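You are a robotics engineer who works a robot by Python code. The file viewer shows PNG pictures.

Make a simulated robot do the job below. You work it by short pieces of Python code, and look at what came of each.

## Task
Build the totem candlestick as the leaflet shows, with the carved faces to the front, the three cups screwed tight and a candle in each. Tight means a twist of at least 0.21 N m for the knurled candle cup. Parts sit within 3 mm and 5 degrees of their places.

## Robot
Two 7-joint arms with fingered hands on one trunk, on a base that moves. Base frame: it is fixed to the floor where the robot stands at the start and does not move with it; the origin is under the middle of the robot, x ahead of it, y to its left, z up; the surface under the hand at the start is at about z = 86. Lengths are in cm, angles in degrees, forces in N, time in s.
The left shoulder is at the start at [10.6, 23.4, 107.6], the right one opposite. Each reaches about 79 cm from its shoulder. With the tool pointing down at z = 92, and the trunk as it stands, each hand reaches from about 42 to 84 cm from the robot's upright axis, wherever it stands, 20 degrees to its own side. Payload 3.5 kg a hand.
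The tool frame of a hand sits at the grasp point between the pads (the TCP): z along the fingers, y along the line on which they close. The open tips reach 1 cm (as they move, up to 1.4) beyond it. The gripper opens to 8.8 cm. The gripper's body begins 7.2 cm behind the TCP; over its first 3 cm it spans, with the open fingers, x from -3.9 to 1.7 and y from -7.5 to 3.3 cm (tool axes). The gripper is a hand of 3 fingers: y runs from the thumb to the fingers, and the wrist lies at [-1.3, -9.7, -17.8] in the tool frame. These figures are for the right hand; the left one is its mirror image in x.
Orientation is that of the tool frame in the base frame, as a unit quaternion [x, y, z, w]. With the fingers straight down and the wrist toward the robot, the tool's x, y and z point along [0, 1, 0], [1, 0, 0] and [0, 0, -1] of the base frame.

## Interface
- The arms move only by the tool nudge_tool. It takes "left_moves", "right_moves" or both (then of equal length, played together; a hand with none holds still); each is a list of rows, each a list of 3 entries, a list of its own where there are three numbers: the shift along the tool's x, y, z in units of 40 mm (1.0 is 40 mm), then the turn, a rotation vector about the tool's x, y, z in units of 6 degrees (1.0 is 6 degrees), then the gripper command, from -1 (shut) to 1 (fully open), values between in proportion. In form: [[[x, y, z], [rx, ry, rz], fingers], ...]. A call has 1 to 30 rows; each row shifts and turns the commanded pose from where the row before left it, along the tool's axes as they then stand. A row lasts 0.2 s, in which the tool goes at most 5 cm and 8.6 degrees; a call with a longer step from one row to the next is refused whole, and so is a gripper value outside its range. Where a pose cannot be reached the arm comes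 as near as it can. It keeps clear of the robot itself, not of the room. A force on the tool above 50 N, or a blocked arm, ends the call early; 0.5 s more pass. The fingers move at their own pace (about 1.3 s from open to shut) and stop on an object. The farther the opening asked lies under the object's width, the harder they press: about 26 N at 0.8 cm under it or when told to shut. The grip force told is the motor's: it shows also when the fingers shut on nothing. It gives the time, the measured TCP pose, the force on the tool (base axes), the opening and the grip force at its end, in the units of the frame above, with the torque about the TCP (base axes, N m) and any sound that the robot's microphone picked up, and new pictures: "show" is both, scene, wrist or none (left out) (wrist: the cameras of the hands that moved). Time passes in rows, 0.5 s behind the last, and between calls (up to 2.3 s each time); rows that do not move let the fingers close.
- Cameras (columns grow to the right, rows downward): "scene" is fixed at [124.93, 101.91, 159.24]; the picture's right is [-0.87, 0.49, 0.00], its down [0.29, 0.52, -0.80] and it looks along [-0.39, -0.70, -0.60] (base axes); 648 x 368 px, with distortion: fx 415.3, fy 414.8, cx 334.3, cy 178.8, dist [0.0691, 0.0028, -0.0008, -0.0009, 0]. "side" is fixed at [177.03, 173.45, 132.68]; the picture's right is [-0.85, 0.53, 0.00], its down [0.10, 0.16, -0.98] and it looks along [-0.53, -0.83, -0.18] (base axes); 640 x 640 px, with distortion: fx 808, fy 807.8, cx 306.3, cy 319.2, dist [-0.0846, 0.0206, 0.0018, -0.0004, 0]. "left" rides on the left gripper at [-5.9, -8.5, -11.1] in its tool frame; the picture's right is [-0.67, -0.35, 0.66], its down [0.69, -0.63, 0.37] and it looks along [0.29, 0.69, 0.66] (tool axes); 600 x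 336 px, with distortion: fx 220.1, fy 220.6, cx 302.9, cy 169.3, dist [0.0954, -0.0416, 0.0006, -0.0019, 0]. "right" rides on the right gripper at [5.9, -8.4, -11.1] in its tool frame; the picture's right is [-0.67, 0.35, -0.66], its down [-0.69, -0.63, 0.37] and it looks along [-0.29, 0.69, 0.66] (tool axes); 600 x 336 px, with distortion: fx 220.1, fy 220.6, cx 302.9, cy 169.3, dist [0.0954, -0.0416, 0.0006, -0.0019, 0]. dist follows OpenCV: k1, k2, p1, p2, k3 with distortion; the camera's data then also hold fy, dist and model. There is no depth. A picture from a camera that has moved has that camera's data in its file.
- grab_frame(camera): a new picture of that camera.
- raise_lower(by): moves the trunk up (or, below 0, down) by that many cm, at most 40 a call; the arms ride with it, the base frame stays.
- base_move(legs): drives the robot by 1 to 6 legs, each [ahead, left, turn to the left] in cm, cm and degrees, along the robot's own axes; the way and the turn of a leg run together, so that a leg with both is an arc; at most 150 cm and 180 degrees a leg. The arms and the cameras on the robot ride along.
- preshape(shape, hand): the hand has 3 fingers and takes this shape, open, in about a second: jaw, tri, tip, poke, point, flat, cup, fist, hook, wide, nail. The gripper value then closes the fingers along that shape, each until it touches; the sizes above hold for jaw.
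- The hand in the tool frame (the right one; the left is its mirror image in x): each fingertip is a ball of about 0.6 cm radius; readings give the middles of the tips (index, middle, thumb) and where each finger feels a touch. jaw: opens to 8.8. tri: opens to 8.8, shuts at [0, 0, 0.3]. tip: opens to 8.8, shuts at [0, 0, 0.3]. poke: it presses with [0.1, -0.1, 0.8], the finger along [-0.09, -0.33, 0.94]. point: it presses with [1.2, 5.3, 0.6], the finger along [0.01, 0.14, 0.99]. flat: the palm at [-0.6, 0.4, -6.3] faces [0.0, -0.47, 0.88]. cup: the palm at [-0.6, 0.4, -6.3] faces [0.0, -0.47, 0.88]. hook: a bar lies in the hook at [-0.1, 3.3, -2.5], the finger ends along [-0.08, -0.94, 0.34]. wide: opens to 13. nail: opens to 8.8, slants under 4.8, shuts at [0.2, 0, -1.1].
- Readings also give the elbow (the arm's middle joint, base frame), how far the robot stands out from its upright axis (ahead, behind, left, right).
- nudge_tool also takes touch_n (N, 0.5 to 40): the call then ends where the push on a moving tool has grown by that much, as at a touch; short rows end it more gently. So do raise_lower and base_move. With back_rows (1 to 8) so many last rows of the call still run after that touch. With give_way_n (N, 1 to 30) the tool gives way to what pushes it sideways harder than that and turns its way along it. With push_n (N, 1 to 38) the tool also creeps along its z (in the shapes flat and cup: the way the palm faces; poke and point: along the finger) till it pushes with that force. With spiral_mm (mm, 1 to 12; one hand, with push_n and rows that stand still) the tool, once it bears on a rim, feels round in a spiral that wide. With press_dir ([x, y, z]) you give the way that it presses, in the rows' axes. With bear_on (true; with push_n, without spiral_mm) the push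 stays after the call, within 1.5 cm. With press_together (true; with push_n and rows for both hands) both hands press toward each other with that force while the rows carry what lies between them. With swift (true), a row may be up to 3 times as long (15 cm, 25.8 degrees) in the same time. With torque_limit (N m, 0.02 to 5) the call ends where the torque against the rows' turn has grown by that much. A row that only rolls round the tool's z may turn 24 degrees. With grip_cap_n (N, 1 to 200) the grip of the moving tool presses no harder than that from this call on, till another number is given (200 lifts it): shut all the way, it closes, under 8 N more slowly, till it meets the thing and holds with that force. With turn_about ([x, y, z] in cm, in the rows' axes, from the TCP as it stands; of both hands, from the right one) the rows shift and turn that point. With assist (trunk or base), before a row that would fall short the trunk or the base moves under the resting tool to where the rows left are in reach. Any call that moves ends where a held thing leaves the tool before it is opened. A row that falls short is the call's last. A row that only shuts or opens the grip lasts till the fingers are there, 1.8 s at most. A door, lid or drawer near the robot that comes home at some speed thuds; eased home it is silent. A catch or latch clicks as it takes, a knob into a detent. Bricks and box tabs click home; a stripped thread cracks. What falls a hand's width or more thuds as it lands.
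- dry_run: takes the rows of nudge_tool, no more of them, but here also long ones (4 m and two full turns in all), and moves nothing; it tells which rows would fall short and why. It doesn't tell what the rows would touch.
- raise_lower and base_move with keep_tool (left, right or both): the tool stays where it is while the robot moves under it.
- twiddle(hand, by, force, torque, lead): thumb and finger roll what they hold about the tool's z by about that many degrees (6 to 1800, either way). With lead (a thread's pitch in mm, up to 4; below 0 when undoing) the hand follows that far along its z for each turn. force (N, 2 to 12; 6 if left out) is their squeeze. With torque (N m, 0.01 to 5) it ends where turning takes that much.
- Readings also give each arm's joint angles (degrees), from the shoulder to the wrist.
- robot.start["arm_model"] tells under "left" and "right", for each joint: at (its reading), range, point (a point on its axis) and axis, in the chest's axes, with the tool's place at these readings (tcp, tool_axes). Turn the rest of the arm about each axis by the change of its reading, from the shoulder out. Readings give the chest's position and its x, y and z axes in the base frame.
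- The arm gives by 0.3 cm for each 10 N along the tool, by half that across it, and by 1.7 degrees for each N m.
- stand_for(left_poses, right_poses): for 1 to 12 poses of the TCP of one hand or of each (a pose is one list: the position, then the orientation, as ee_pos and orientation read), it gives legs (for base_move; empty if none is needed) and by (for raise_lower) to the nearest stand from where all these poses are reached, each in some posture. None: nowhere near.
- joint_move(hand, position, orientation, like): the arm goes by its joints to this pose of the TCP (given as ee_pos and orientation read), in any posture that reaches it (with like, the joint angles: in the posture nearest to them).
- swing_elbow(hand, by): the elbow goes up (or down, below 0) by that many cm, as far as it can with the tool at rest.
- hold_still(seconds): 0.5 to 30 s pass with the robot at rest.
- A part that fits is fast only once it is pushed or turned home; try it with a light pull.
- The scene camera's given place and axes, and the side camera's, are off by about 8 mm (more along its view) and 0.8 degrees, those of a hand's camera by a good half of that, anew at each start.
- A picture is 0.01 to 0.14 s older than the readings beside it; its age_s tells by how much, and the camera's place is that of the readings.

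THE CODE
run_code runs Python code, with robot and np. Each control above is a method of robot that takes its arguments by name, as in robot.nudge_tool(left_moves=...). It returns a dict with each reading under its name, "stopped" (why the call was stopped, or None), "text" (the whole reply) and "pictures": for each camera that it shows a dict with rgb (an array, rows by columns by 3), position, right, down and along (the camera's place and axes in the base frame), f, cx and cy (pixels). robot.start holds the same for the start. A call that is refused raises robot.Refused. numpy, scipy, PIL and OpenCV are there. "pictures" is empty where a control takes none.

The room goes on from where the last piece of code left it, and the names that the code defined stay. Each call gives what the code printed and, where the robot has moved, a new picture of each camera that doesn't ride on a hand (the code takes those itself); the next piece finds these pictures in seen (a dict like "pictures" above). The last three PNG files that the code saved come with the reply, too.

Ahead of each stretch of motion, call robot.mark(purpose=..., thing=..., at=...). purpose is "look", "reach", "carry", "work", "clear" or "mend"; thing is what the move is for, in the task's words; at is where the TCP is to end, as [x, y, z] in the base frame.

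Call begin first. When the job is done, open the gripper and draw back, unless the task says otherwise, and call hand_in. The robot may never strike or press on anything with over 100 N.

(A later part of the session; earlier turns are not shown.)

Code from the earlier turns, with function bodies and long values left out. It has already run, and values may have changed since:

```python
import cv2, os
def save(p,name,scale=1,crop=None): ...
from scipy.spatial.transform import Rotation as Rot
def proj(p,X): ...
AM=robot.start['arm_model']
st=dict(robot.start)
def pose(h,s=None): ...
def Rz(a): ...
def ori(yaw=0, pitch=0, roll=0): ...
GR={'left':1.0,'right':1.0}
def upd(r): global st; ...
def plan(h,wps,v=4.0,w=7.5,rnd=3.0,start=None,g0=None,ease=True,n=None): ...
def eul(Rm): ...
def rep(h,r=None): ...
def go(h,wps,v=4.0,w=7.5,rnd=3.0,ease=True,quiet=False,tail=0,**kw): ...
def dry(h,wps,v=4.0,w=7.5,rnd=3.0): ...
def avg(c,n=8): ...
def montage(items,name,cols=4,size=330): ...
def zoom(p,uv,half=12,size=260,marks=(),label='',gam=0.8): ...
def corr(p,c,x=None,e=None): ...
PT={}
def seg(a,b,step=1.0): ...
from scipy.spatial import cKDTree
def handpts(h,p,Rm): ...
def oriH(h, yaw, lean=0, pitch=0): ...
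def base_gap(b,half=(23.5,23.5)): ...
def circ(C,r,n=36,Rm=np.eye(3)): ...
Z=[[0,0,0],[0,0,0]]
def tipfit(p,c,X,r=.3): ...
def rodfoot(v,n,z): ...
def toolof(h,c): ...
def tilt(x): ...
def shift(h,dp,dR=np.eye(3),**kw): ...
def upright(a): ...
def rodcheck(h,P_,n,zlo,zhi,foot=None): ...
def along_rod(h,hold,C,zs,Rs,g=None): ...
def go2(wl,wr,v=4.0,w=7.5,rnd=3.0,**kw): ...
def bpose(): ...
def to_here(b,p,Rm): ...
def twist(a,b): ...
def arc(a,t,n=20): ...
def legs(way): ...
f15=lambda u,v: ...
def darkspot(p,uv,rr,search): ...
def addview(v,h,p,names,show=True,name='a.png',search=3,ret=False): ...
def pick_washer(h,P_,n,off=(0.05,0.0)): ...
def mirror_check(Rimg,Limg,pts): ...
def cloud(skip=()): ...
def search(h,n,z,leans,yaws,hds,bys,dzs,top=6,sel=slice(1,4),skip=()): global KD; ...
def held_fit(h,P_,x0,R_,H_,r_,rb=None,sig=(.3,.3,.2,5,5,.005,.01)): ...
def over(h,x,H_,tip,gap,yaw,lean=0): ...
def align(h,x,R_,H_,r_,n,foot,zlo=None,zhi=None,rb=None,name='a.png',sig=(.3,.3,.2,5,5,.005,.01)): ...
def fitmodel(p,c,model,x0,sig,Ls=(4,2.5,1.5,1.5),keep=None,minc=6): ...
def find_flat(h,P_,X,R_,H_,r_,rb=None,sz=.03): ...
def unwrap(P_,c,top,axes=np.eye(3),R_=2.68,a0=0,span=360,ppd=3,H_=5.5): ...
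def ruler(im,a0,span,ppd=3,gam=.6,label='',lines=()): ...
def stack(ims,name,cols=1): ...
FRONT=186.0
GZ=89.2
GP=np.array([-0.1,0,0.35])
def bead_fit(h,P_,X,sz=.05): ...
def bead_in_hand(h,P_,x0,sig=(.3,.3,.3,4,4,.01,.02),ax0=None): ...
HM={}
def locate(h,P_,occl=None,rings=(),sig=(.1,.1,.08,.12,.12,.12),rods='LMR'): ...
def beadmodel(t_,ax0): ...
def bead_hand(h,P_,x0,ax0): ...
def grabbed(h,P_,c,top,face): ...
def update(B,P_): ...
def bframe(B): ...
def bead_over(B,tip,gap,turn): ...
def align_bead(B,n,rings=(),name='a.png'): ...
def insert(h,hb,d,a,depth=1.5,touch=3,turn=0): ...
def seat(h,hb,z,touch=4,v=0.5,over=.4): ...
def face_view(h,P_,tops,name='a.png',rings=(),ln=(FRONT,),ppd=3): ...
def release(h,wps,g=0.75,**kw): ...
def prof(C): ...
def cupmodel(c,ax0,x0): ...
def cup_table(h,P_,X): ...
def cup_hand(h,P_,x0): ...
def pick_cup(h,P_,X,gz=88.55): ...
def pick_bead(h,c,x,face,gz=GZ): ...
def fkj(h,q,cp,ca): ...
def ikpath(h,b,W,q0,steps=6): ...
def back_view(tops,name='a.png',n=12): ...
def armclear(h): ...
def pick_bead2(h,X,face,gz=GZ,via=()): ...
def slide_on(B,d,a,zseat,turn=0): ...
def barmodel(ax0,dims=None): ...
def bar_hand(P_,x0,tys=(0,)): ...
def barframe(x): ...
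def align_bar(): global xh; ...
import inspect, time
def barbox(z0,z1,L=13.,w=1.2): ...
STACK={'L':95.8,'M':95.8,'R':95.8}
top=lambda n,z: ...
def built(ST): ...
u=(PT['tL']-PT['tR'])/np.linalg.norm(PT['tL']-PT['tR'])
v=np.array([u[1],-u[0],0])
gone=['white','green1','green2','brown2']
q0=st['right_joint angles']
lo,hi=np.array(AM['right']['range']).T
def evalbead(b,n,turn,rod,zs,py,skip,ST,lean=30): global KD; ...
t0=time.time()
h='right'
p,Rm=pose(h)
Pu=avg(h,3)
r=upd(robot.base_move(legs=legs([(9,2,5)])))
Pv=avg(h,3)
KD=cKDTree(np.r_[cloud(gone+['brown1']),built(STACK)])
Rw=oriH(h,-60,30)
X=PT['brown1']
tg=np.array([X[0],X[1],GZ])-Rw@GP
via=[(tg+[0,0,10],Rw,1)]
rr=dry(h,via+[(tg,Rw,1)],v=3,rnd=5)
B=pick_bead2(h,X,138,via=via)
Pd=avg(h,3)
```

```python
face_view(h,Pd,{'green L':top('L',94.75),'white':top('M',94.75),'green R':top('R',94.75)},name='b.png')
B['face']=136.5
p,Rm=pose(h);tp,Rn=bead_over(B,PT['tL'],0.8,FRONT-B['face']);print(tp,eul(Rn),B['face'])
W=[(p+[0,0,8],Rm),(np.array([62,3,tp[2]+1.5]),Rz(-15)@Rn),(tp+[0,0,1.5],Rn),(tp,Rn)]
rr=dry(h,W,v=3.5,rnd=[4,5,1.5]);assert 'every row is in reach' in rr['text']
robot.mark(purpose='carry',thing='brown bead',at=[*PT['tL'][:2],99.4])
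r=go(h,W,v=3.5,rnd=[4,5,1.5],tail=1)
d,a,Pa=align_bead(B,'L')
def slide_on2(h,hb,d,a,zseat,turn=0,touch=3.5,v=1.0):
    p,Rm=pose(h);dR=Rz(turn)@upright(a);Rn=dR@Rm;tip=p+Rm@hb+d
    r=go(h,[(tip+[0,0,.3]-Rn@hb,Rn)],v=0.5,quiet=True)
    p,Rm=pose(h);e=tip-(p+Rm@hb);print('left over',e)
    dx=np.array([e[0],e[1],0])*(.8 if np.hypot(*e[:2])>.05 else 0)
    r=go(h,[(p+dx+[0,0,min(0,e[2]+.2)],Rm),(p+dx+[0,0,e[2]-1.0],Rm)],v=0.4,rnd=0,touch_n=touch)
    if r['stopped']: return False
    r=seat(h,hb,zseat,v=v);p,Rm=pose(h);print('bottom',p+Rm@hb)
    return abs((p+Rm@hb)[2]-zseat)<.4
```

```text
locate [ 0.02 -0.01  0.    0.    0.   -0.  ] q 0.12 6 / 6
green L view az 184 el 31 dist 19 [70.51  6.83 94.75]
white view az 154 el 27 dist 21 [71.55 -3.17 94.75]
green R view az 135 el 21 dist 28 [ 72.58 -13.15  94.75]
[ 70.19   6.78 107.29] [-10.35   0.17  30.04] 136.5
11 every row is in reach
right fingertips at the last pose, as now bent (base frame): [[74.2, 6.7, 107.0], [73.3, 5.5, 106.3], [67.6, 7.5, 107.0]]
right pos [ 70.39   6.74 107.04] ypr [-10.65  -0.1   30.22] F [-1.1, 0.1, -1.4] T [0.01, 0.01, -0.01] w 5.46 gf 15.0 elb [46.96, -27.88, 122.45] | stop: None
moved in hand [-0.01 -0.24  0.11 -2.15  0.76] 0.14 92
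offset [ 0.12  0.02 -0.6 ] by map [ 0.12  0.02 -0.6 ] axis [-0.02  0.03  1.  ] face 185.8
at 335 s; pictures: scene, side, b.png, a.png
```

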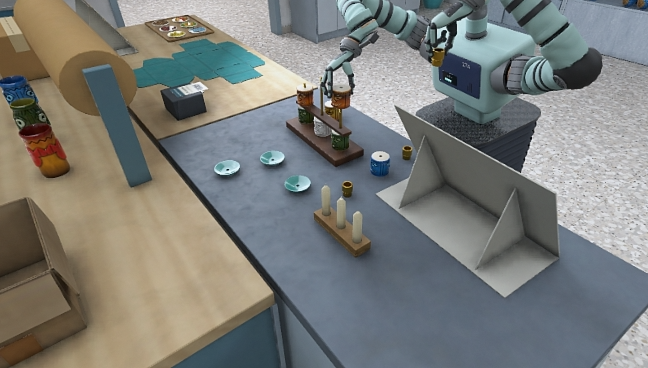

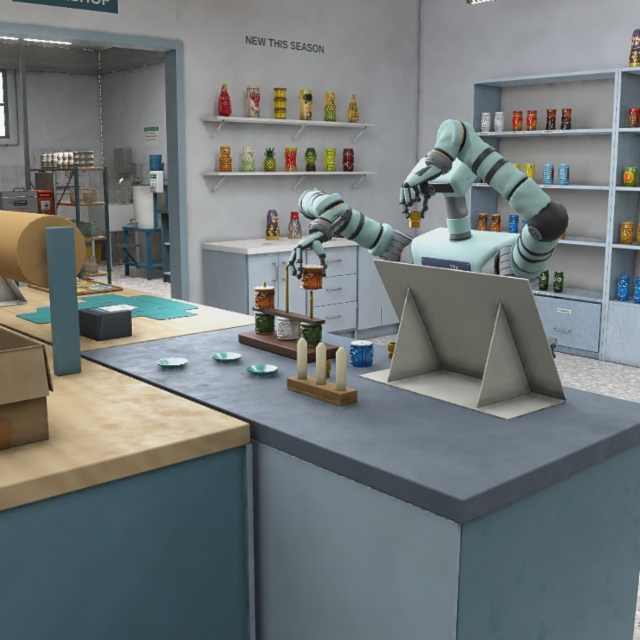

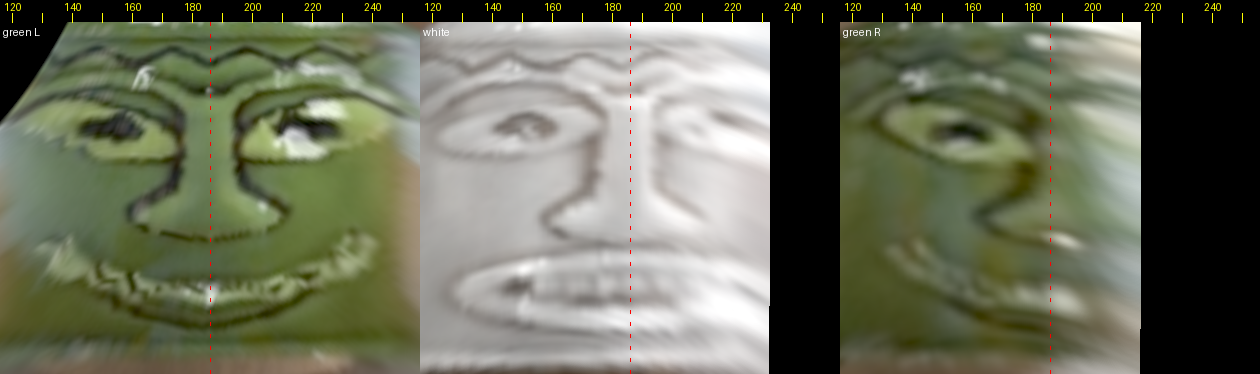

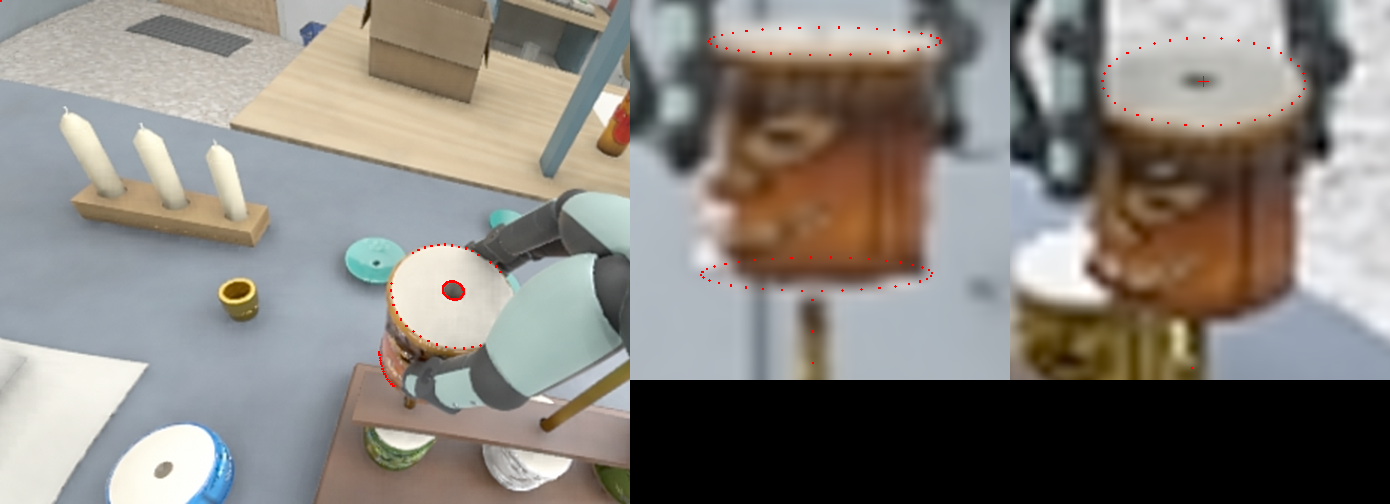

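```python
HM0=HM['right'].copy()
m2=HM0.copy();cv2.fillPoly(m2,[np.array([[350,300],[350,268],[372,262],[418,228],[424,250],[385,300]],np.int32)],0);cv2.fillPoly(m2,[np.array([[255,262],[280,266],[280,280],[255,280]],np.int32)],0)
HM['right']=m2
c,tf,e,x=locate(h,Pa,None,[(PT['blue'],2.58),(np.array([*PT['cup2'][:2],89.66]),1.39)])
HM['right']=HM0
hb,A=bframe(B);pt,Rt=toolof(h,c);print(tf(PT['tL'])-(pt+Rt@hb))
montage([zoom(Pa,[330,250],85,640,[e,proj(c,seg(PT['tL']-[0,0,5],top('L',95.8),.25))],gam=.7),zoom(Pa,[140,260],85,640,[e],gam=.7)],'a.png',2,640)
```

```text
locate [-0.2  -0.08  0.04  0.03  0.13  0.04] q 0.17 81 / 97
[-0.09 -0.06 -0.57]
at 335 s; pictures: a.png
```

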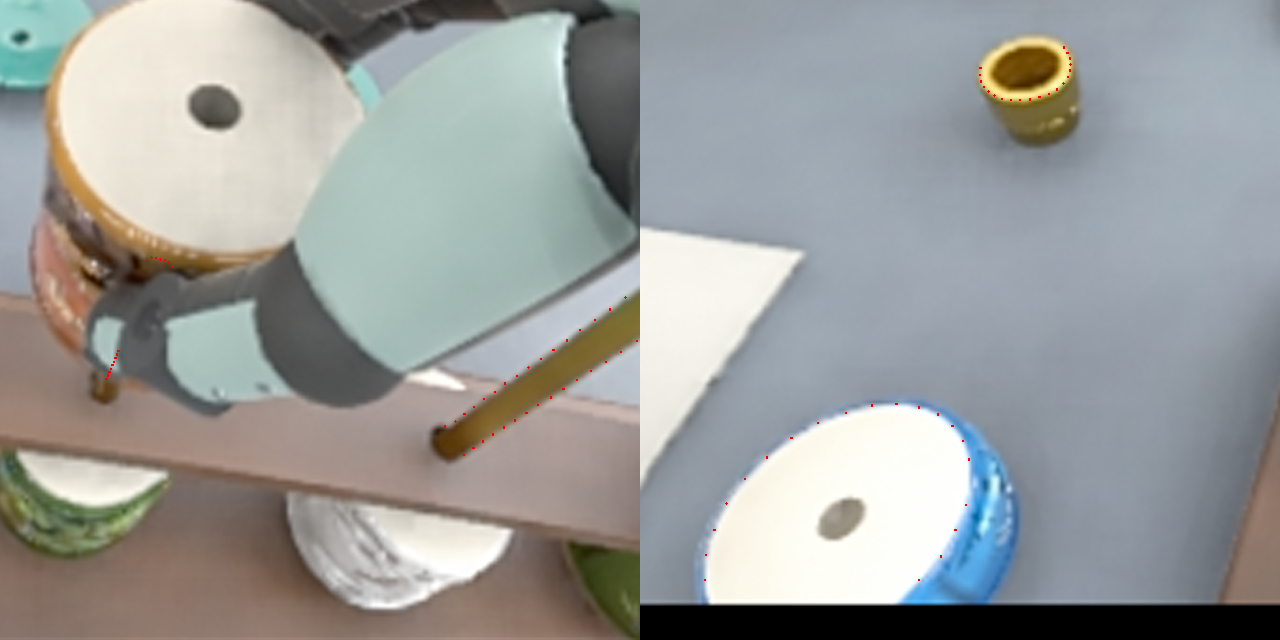

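```python
d=np.array([-0.06,-0.06,-0.57])
ok=slide_on2(h,hb,d,a,95.85);print(ok)
if ok: back_view({'brown L':top('L',101.3),'brown R':top('R',101.3)})
else: d,a,Pa=align_bead(B,'L')
```

```text
left over [ 0.12 -0.   -0.44]
right pos [ 70.33   6.65 105.44] ypr [-10.48  -1.14  31.88] F [0.2, 0.5, -1.0] T [-0.03, 0.0, 0.04] w 5.42 gf 15.5 elb [47.63, -28.57, 121.45] | stop: None
right pos [70.34  6.66 99.51] ypr [-10.48  -1.14  31.88] F [-1.8, -1.6, -0.6] T [0.02, -0.01, 0.03] w 5.36 gf 15.2 elb [48.47, -28.64, 118.46] | stop: stopped in row 8 (right hand): the force on the tool changed by as much as was asked; the commanded pose now lies on the row's line, as far along as the tool got
bottom [70.46  6.76 95.71]
True
at 341 s; pictures: scene, side, a.png
```

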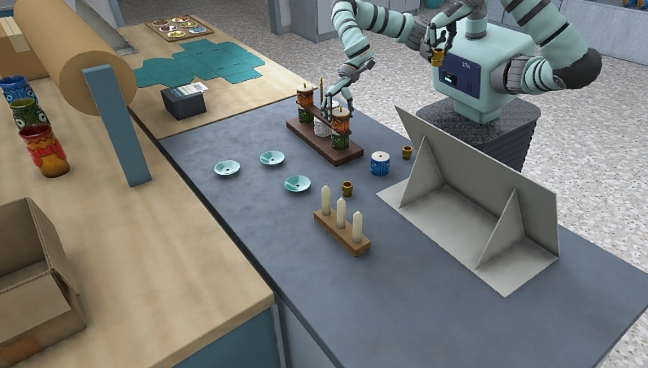

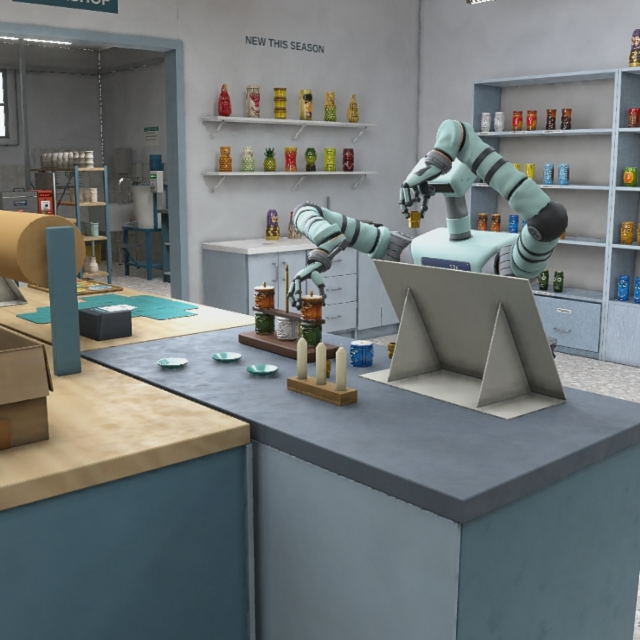

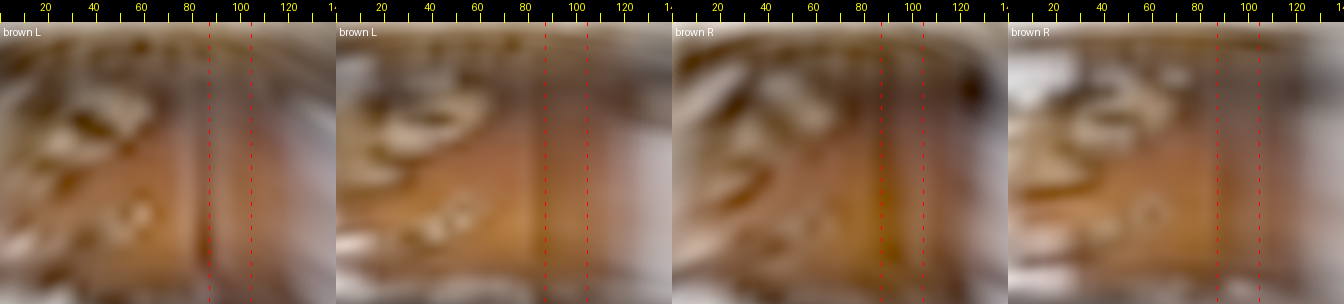

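```python
STACK['L']=101.3;gone.append('brown1')
def pathclear(h,wps,**kw):
    rows,seq=plan(h,wps,**kw);out=[]
    for p_,R_ in seq:
        H,hr=handpts(h,p_,R_);dd=KD.query(H)[0]-hr;out.append((round(float(dd.min()),1),int(dd.argmin())))
    print('hand clearance',out)
KD=cKDTree(np.r_[cloud(gone+['blue']),built(STACK)])
p,Rm=pose(h);Rw=oriH(h,-15,30);X=PT['blue'];tg=np.array([X[0],X[1],GZ])-Rw@GP
WR=[(p+[0,0,9.5],Rm,1),(tg+[0,-1,16],Rw,1),(tg+[0,0,7],Rw,1)]
pathclear(h,WR+[(tg,Rw,1)],rnd=3,v=3.5);dry(h,WR+[(tg,Rw,1)],rnd=3,v=3.5)
pl,Rl=pose('left');WL=[(np.array([50,38,124.]),ori(-5))]
pathclear('left',WL);dry('left',WL)
```

```text
hand clearance [(1.8, 3), (2.3, 3), (4.6, 3), (6.8, 6), (6.5, 6), (7.2, 6), (7.4, 6), (6.4, 6), (4.8, 3), (4.5, 3), (4.4, 3), (4.4, 3)]
12 every row is in reach
right fingertips at the last pose, as now bent (base frame): [[68.5, 19.8, 89.4], [67.6, 18.7, 88.9], [62.0, 20.9, 89.5]]
hand clearance [(14.2, 6), (15.0, 6), (15.9, 6), (16.8, 6), (17.2, 6)]
5 every row is in reach
left fingertips at the last pose, as now bent (base frame): [[51.8, 37.6, 123.7], [49.9, 38.6, 128.9], [48.3, 37.9, 123.8]]
at 341 s; pictures: scene, side
```

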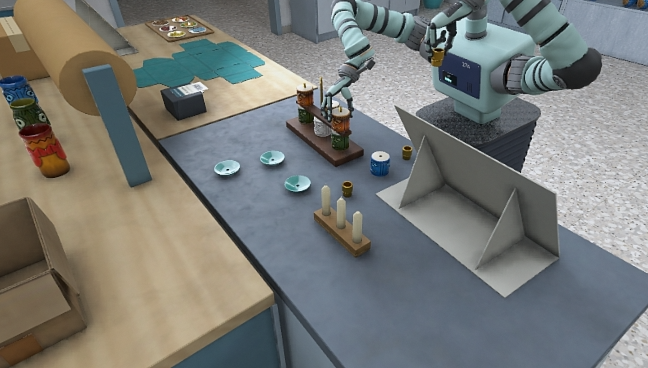

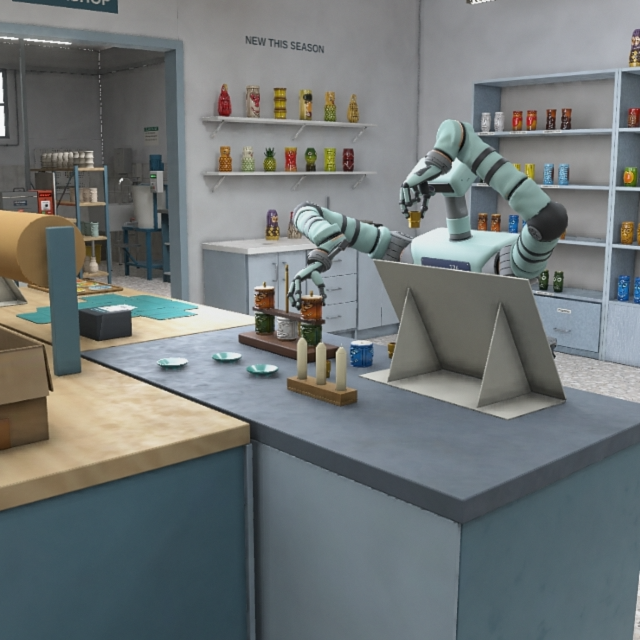

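```python
robot.mark(purpose='clear',thing='brown bead',at=(p+[0,0,9.5]).tolist())
r=upd(robot.nudge_tool(right_moves=[Z+[0.8]]));GR['right']=0.8
robot.mark(purpose='reach',thing='blue bead',at=tg.tolist())
r=go2(WL,WR,v=3.5,rnd=3);assert not r['stopped']
Pv=avg(h,3);c,x,e,q=bead_fit(h,Pv,PT['blue']);print(x,q,len(e))
B=pick_bead2(h,x[:3] if len(e)>60 and np.linalg.norm(x[:2]-X[:2])<.6 else X,156,via=[]);armclear(h)
Pd=avg(h,3);save(Pd,'a.png',1.5)
cv=corr(Pv,h);S3=corr(avg('scene',10),'scene');D3=corr(avg('side',10),'side')
save(Pv,'c.png',1.5)
```

```text
left pos [ 50.12  37.89 123.99] ypr [-5.11 -0.33  0.15] F [-0.4, -0.2, -1.3] T [0.0, -0.01, -0.02] w 2.3 gf 12.2 elb [25.69, 52.2, 120.75] | stop: None
right pos [64.52 19.8  96.63] ypr [-14.9   -0.3   30.06] F [-1.0, -0.1, -0.7] T [0.02, 0.0, -0.02] w 8.51 gf 0.0 elb [49.4, -14.89, 119.44] | stop: None
[64.62 20.04 91.42 -0.    0.   -0.04  0.  ] 0.057280769799596835 103
right pos [64.84 19.83 89.5 ] ypr [-15.08  -0.25  29.98] F [0.3, -0.6, 0.2] T [-0.01, 0.01, -0.01] w 8.51 gf 0.0 elb [50.44, -14.17, 115.55] | stop: None
centre by [-0.14  0.05 -0.04] 0.08504264995478575 106
right pos [64.85 19.83 89.52] ypr [-15.08  -0.25  29.98] F [0.6, 1.1, 0.4] T [0.0, -0.04, 0.0] w 5.64 gf 14.7 elb [50.44, -14.17, 115.55] | stop: None
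[[0.56, 2.81, -1.52], [-0.82, 2.59, 0.46], [0.12, -2.54, 0.31]]
[64.7  20.16 91.43  0.   -0.   -0.03  0.01] [64.99 20.16 91.42 -0.   -0.   -0.02  0.01] 0.08393212119992924
turned by -1.7 corr 0.76
on table [ 1.08  0.09 -1.51] fit [ 1.14 -0.02 -1.63  0.31  0.07] 0.112260653877565 98
arm clearance 11.3 at [ 52.52   9.22 105.79] to [ 67.69   6.84 101.2 ]
at 350 s; pictures: scene, side, b.png, a.png, c.png
```

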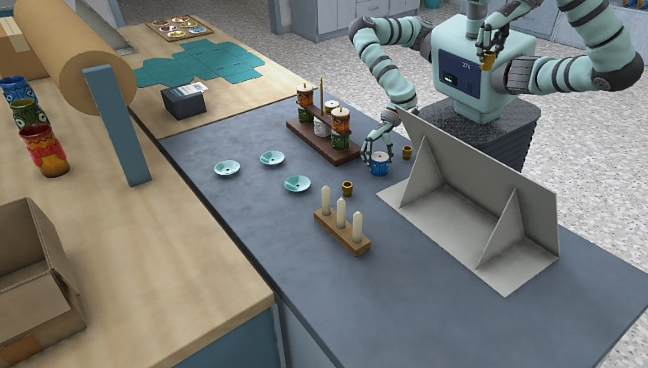

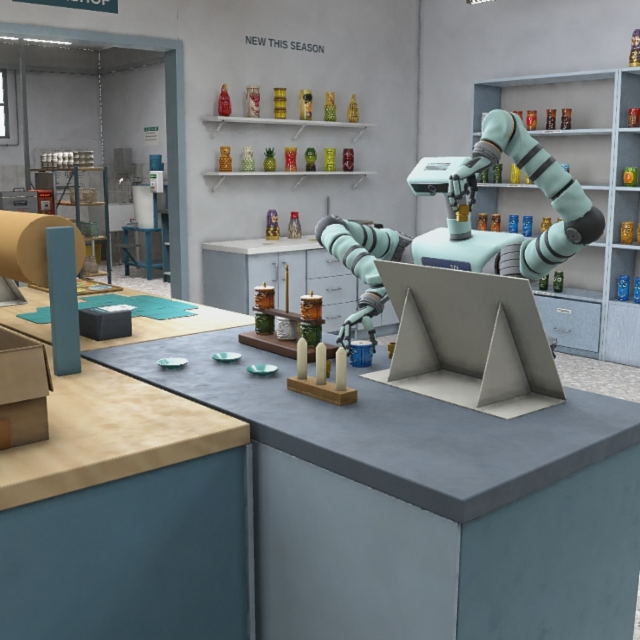

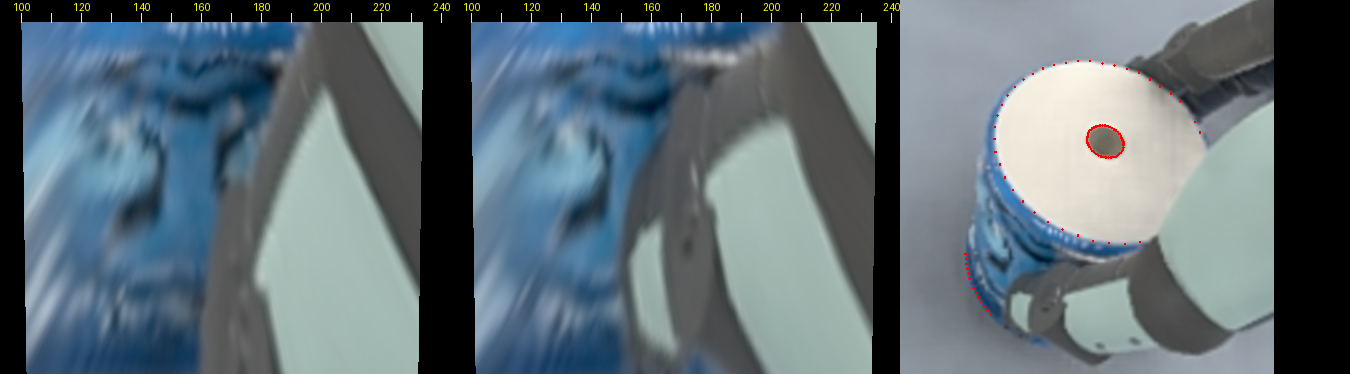

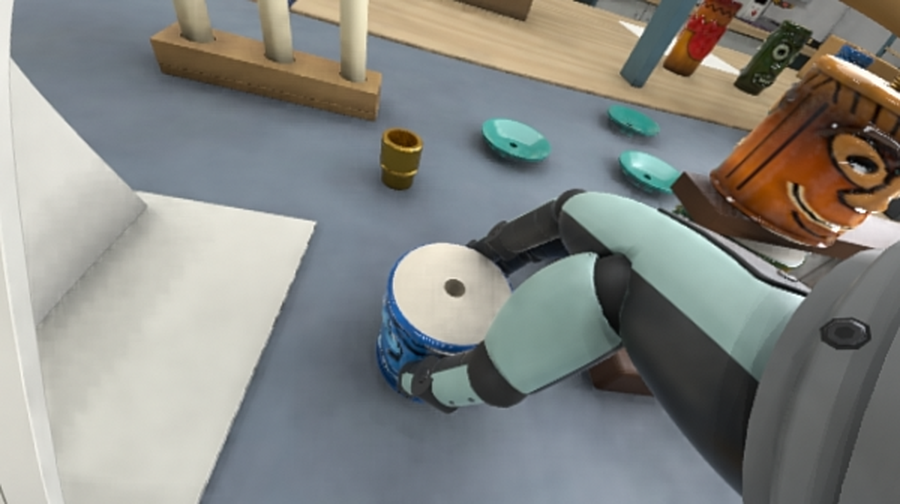

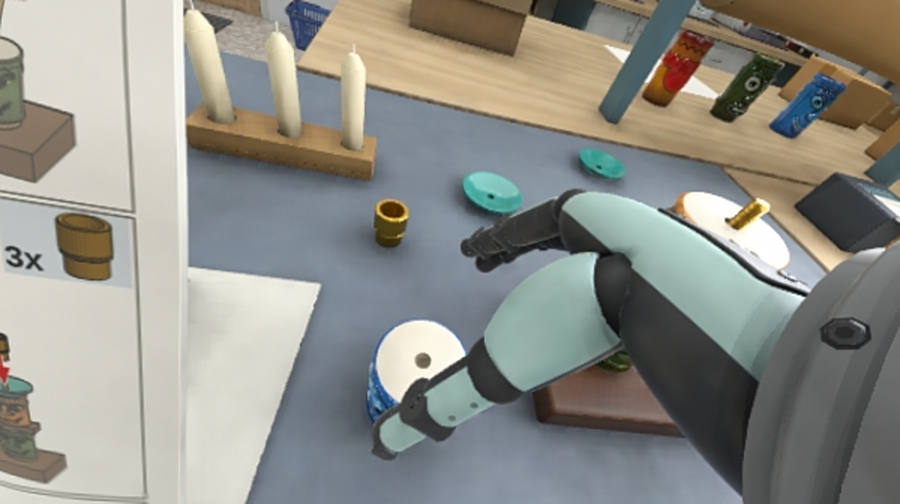

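```python
CANV=[Pv,Pd]
B['face']=155.
p,Rm=pose(h);tp,Rn=bead_over(B,PT['tM'],0.8,FRONT-B['face']);print(tp,eul(Rn),B['face'])
W=[(p+[0,0,14],Rm),(np.array([67,9,tp[2]+1.5]),Rz(-12)@Rn),(tp+[0,0,1.5],Rn),(tp,Rn)]
pathclear(h,W,v=3.5,rnd=[5,5,1.5])
rr=dry(h,W,v=3.5,rnd=[5,5,1.5]);assert 'every row is in reach' in rr['text']
robot.mark(purpose='carry',thing='blue bead',at=[*PT['tM'][:2],99.4])
r=go(h,W,v=3.5,rnd=[5,5,1.5],tail=1)
d,a,Pa=align_bead(B,'M',rings=[(top('L',101.3),2.58)])
```

```text
[ 71.48  -3.35 112.75] [16.08 -0.1  29.95] 155.0
hand clearance [(4.1, 3), (4.1, 3), (4.5, 3), (6.0, 3), (6.9, 6), (7.9, 6), (8.9, 6), (10.1, 6), (10.7, 3), (9.9, 3), (9.1, 3), (8.3, 6), (8.3, 6), (7.2, 6)]
14 every row is in reach
right fingertips at the last pose, as now bent (base frame): [[74.3, -1.5, 112.6], [74.4, -2.9, 112.2], [68.4, -3.7, 112.7]]
right pos [ 71.34  -3.12 112.85] ypr [16.09 -0.09 29.81] F [-1.2, 0.5, -1.1] T [0.06, 0.03, 0.02] w 5.35 gf 15.3 elb [44.97, -35.06, 119.99] | stop: None
moved in hand [ 0.02  0.07  0.13 -2.71  2.08] 0.15 91
locate [-0.01  0.    0.01  0.04 -0.    0.  ] q 0.21 40 / 48
offset [-0.01 -0.07 -0.88] by map [ 0.01 -0.07 -0.9 ] axis [0.   0.06 1.  ] face 186.0
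at 353 s; pictures: scene, side, a.png
```

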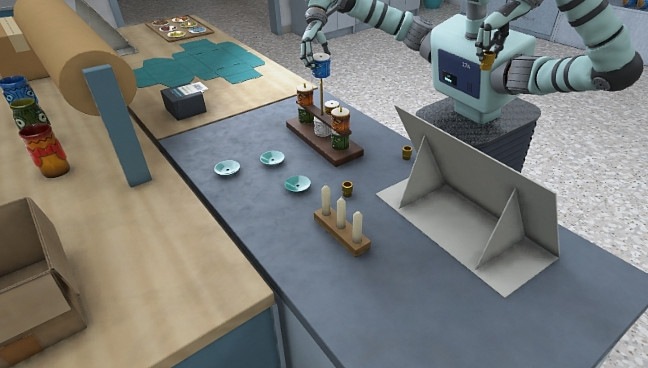

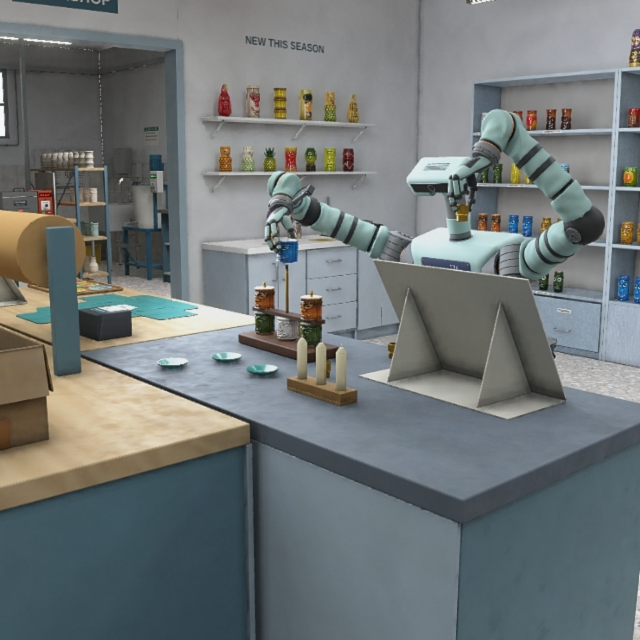

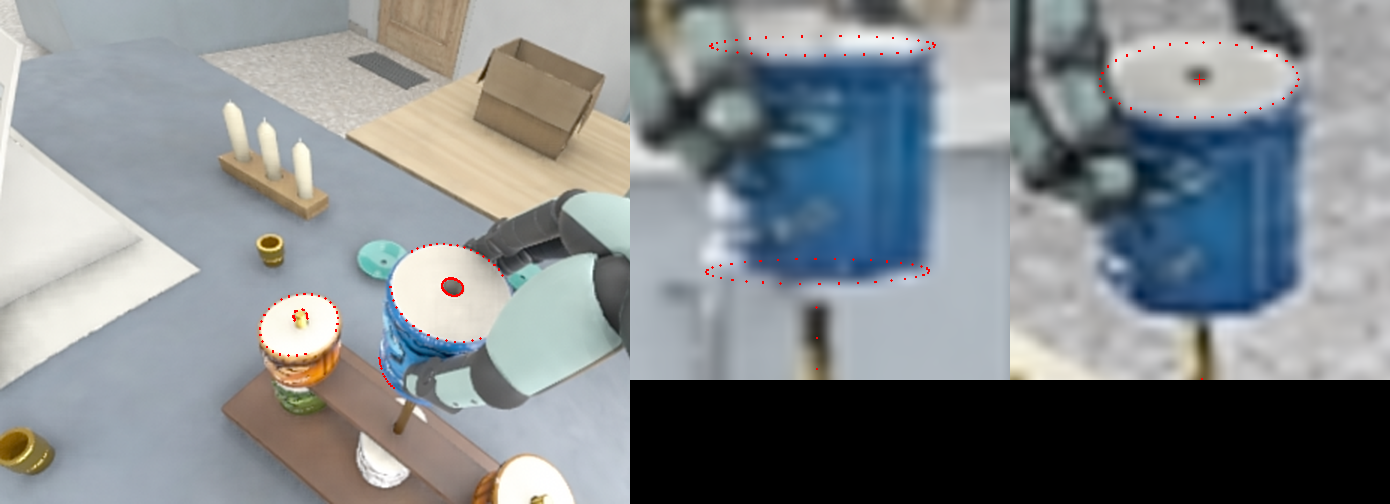

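```python
hb,A=bframe(B)
ok=slide_on2(h,hb,d,a,95.85,v=1.3);print(ok)
if ok: back_view({'blue':top('M',101.3),'brown L':top('L',101.3)})
else: d,a,Pa=align_bead(B,'M',rings=[(top('L',101.3),2.58)])
```

```text
left over [-0.03  0.06 -0.46]
right pos [ 71.36  -3.39 110.85] ypr [16.    0.95 33.14] F [0.0, -1.2, -1.2] T [0.02, 0.02, 0.02] w 5.31 gf 15.2 elb [44.53, -36.43, 118.25] | stop: None
right pos [ 71.37  -3.45 110.33] ypr [16.    0.95 33.14] F [1.3, -0.7, -1.3] T [-0.02, 0.01, 0.0] w 5.35 gf 15.0 elb [44.65, -36.96, 117.98] | stop: stopped in row 2 (right hand): the force on the tool changed by as much as was asked; the commanded pose now lies on the row's line, as far along as the tool got
bottom [ 71.43  -3.26 106.59]
False
moved in hand [ 0.26  0.09  0.27 -6.29  3.63] 0.15 95
locate [-0.04 -0.03  0.06  0.02 -0.    0.06] q 0.16 49 / 58
offset [0.06 0.03 1.8 ] by map [0.09 0.06 1.75] axis [-0.01  0.07  1.  ] face 186.0
at 357 s; pictures: scene, side, a.png
```

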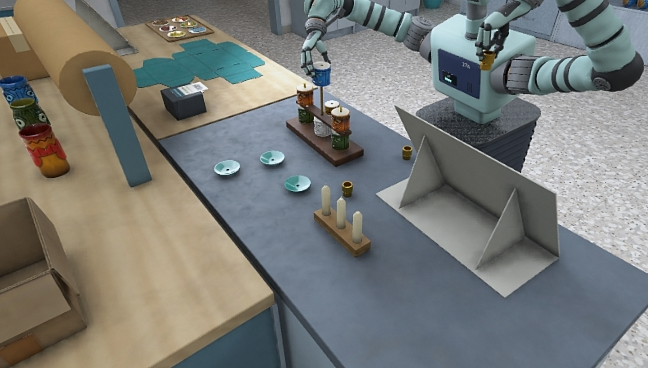

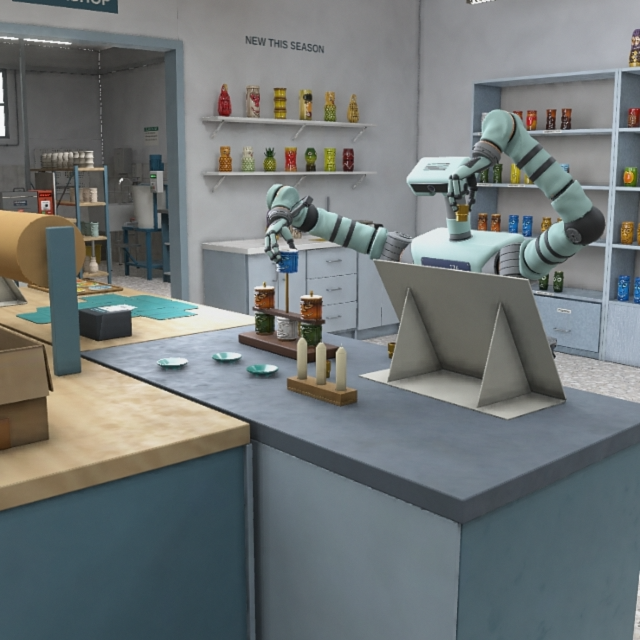

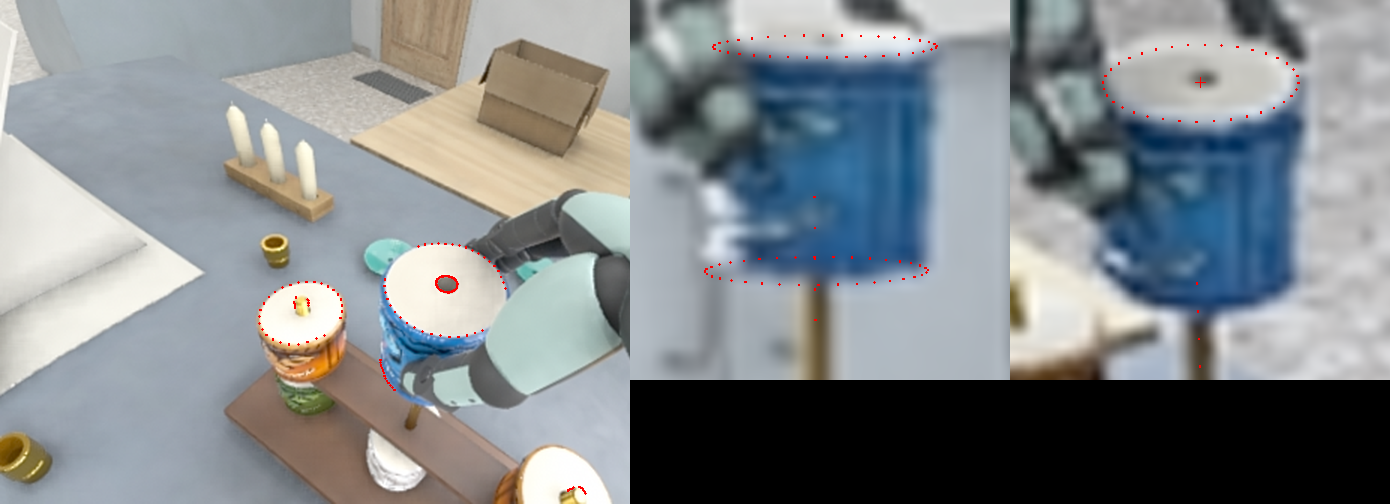

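```python
hb,A=bframe(B);p,Rm=pose(h)
dR=Rot.from_rotvec(.6*Rot.from_matrix(upright(a)).as_rotvec()).as_matrix();Rn=dR@Rm
gpt=hb+3.3*A[:,2]   # point of the bead's axis between the pads
q=p+Rm@hb+[d[0],d[1],0]+[0,0,3.3]-Rn@gpt;print(q-p)
r=go(h,[(q+[0,0,-.1],Rn),(q+[0,0,-2.5],Rn)],v=0.45,rnd=0,touch_n=6)
if not r['stopped']:
    r=seat(h,hb,95.85,v=1.2,touch=6)
d,a,Pa=align_bead(B,'M',rings=[(top('L',101.3),2.58)]);hb,A=bframe(B);p,Rm=pose(h);print('bottom',p+Rm@hb)
back_view({'blue':top('M',101.3),'brown L':top('L',101.3)},name='b.png')
```

```text
[ 0.07 -0.21 -0.01]
right pos [ 71.49  -3.53 107.75] ypr [16.12  1.42 35.58] F [-0.6, 1.0, -1.3] T [0.01, 0.0, 0.03] w 5.31 gf 15.6 elb [44.68, -37.75, 116.41] | stop: None
right pos [71.29 -3.56 99.46] ypr [15.96  1.61 35.45] F [2.2, -0.7, 3.0] T [0.02, -0.04, 0.04] w 5.32 gf 15.2 elb [45.01, -38.71, 112.93] | stop: None
moved in hand [ 0.23  0.09  0.19 -5.05  3.08] 0.17 82
locate [-0.05 -0.08 -0.12  0.16  0.01  0.06] q 0.28 51 / 71
offset [ 0.04 -0.08 12.54] by map [ 0.09  0.02 12.66] axis [-0.  0.  1.] face 186.0
bottom [71.34 -3.25 95.79]
at 363 s; pictures: scene, side, a.png, b.png
```

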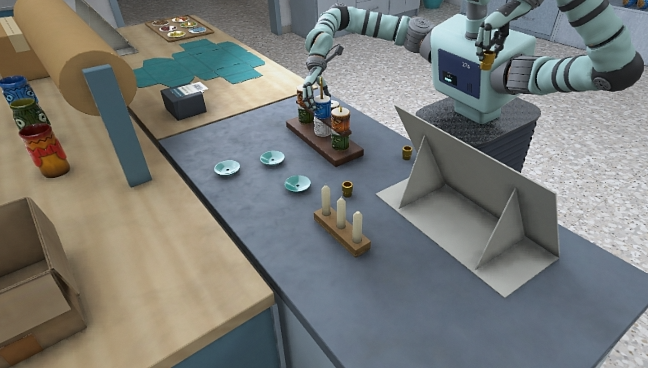

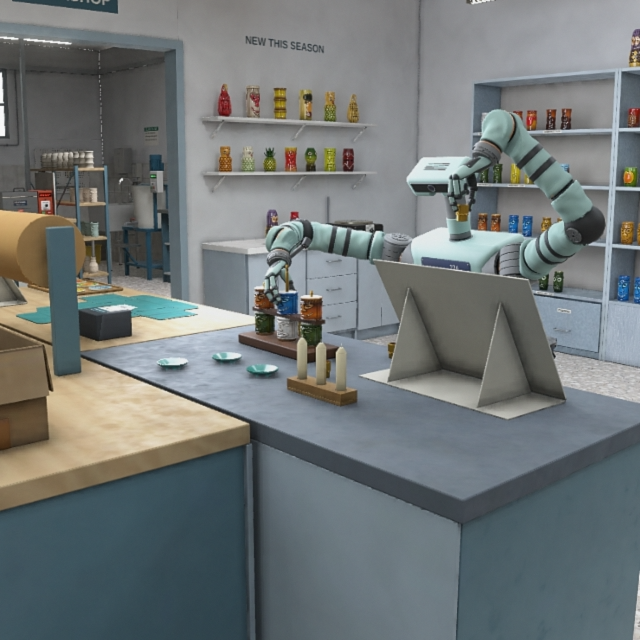

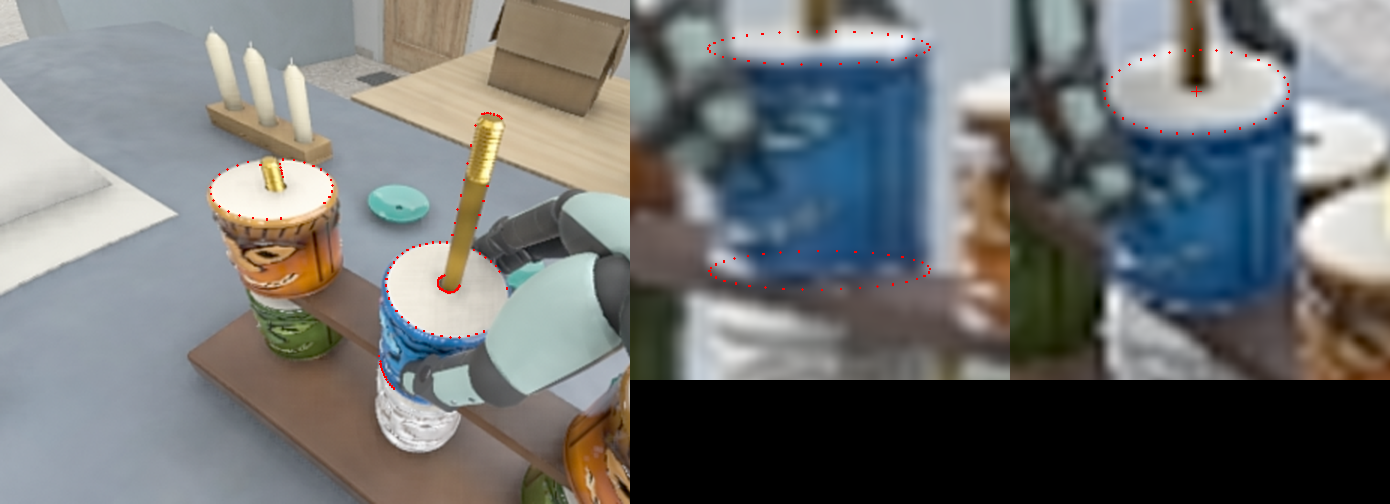

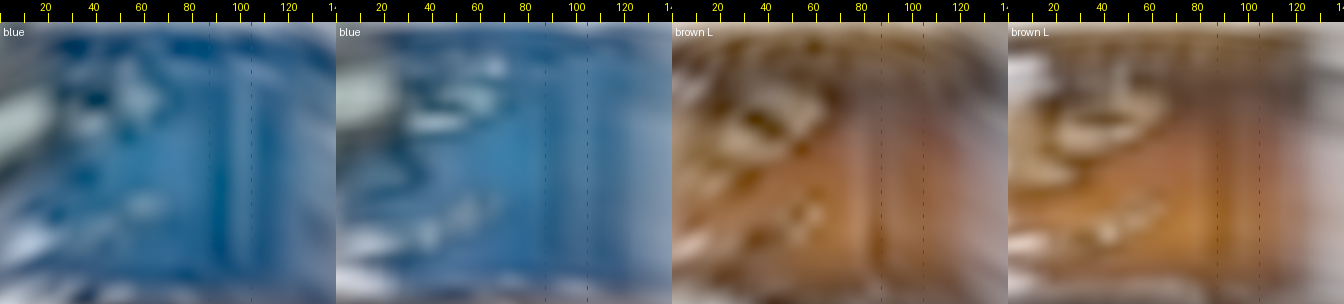

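```python
c=corr(Pa,h);pt,Rt=toolof(h,c);X=pt+Rt@B['x'][:3];print(X)
cd=corr(Pd,h);_,xd,e,q=bead_fit(h,Pd,np.array([64.99,20.16,91.42]))
u1=unwrap(Pa,c,X,a0=186,span=140)[0];u0=unwrap(Pd,cd,xd[:3],a0=155,span=140)[0]
cL,xL,e,q=bead_fit(h,Pa,top('L',101.3),.1)
stack([ruler(u0,186,140,gam=.7,label='at grip, face drawn at 186',lines=[186,176.5]),ruler(u1,186,140,gam=.7,label='now',lines=[186,176.5])],'a.png',2)
face_view(h,Pa,{'brown L*':top('L',101.3),'white':top('M',94.75)},name='b.png')
```

```text
[ 71.42  -3.16 101.13]
locate [-0.1  -0.13 -0.11 -0.05  0.06  0.06] q 0.17 45 / 61
brown L* view az 242 el 40 dist 19 [ 70.42   6.76 101.24]
white view az 206 el 65 dist 19 [71.42 -3.28 94.64]
at 363 s; pictures: a.png, b.png
```

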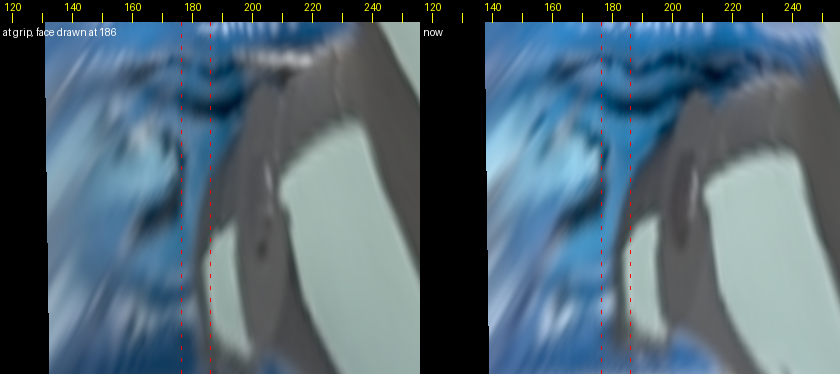

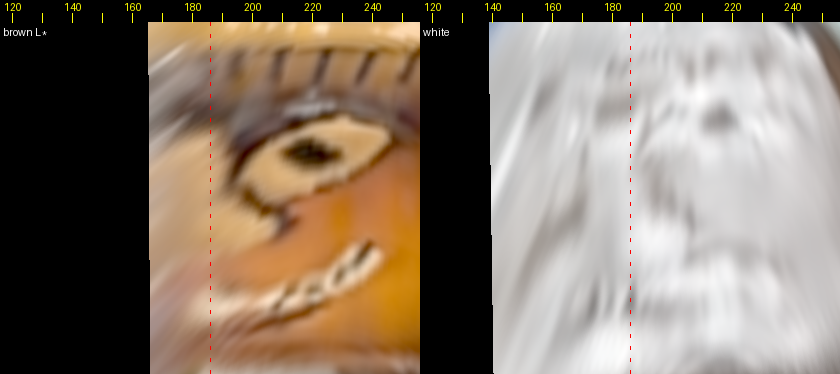

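```python
STACK['M']=101.3;gone.append('blue')
KD=cKDTree(np.r_[cloud(gone+['yellow']),built(STACK)])
p,Rm=pose(h);Rw=oriH(h,-5,30);X=PT['yellow'];tg=np.array([X[0],X[1],GZ])-Rw@GP
WR=[(p+[0,0,13],Rm,1),(tg+[0,1,19],Rw,1),(tg+[0,0,7],Rw,1)]
pathclear(h,WR+[(tg,Rw,1)],rnd=3,v=3.5);rr=dry(h,WR+[(tg,Rw,1)],rnd=3,v=3.5);assert 'every row is in reach' in rr['text']
robot.mark(purpose='clear',thing='blue bead',at=(p+[0,0,13]).tolist())
r=upd(robot.nudge_tool(right_moves=[Z+[0.8]]));GR['right']=0.8
robot.mark(purpose='reach',thing='yellow bead',at=tg.tolist())
r=go(h,WR,v=3.5,rnd=3);assert not r['stopped']
Pv=avg(h,3);c,x,e,q=bead_fit(h,Pv,X);print(x,q,len(e))
face_view(h,Pv,{'brown R':top('R',101.3),'blue':top('M',101.3),'green R':top('R',94.75)},name='c.png')
B=pick_bead2(h,x[:3] if len(e)>60 and np.linalg.norm(x[:2]-X[:2])<.6 else X,189,via=[]);armclear(h)
Pd=avg(h,3);save(Pd,'a.png',1.5)
```

```text
hand clearance [(1.9, 6), (2.8, 3), (3.9, 6), (5.6, 6), (5.9, 6), (6.4, 6), (8.3, 6), (8.8, 6), (8.3, 6), (6.0, 6), (4.1, 6), (3.7, 6), (3.8, 6), (3.8, 6), (2.8, 6)]
15 every row is in reach
right fingertips at the last pose, as now bent (base frame): [[64.7, -15.5, 89.1], [64.3, -16.7, 88.5], [58.4, -15.5, 89.0]]
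right pos [ 61.1  -15.9   96.42] ypr [-4.7   0.   29.96] F [0.7, -0.4, -0.9] T [0.0, 0.02, 0.01] w 8.66 gf 0.1 elb [32.43, -47.38, 116.12] | stop: None
[ 61.13 -15.74  91.45  -0.    -0.    -0.01  -0.01] 0.12616321119689983 100
locate [ 0.03  0.11  0.05 -0.01 -0.02  0.03] q 0.14 19 / 22
brown R view az 186 el 27 dist 22 [ 72.58 -13.02 101.36]
blue view az 212 el 24 dist 24 [ 71.55  -3.03 101.36]
green R view az 186 el 40 dist 25 [ 72.58 -13.02  94.81]
right pos [ 61.3  -15.77  89.4 ] ypr [-4.7   0.   29.96] F [-0.1, 0.2, -0.1] T [0.01, 0.04, -0.01] w 8.66 gf 0.0 elb [34.61, -47.01, 113.63] | stop: None
centre by [-0.12 -0.24  0.16] 0.09793304258600549 103
right pos [ 61.19 -16.15  89.45] ypr [-4.7   0.   29.96] F [-0.5, 0.1, -0.3] T [0.0, -0.05, -0.01] w 4.98 gf 14.6 elb [34.1, -46.95, 113.85] | stop: None
[[0.53, 2.63, 0.31], [-0.84, 2.55, 0.43], [0.03, -2.78, 0.34]]
[ 61.13 -15.82  91.44   0.    -0.    -0.02   0.01] [ 60.85 -15.72  91.42   0.    -0.    -0.03   0.01] 0.12102936508467248
turned by -0.3 corr 0.82
on table [ 1.19 -0.32 -1.64] fit [ 1.23 -0.39 -1.71  0.87 -0.18] 0.1389529800611534 98
arm clearance 17.7 at [ 50.71 -25.28 104.2 ] to [ 70.29 -14.79 101.2 ]
at 372 s; pictures: scene, side, c.png, b.png, a.png
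```

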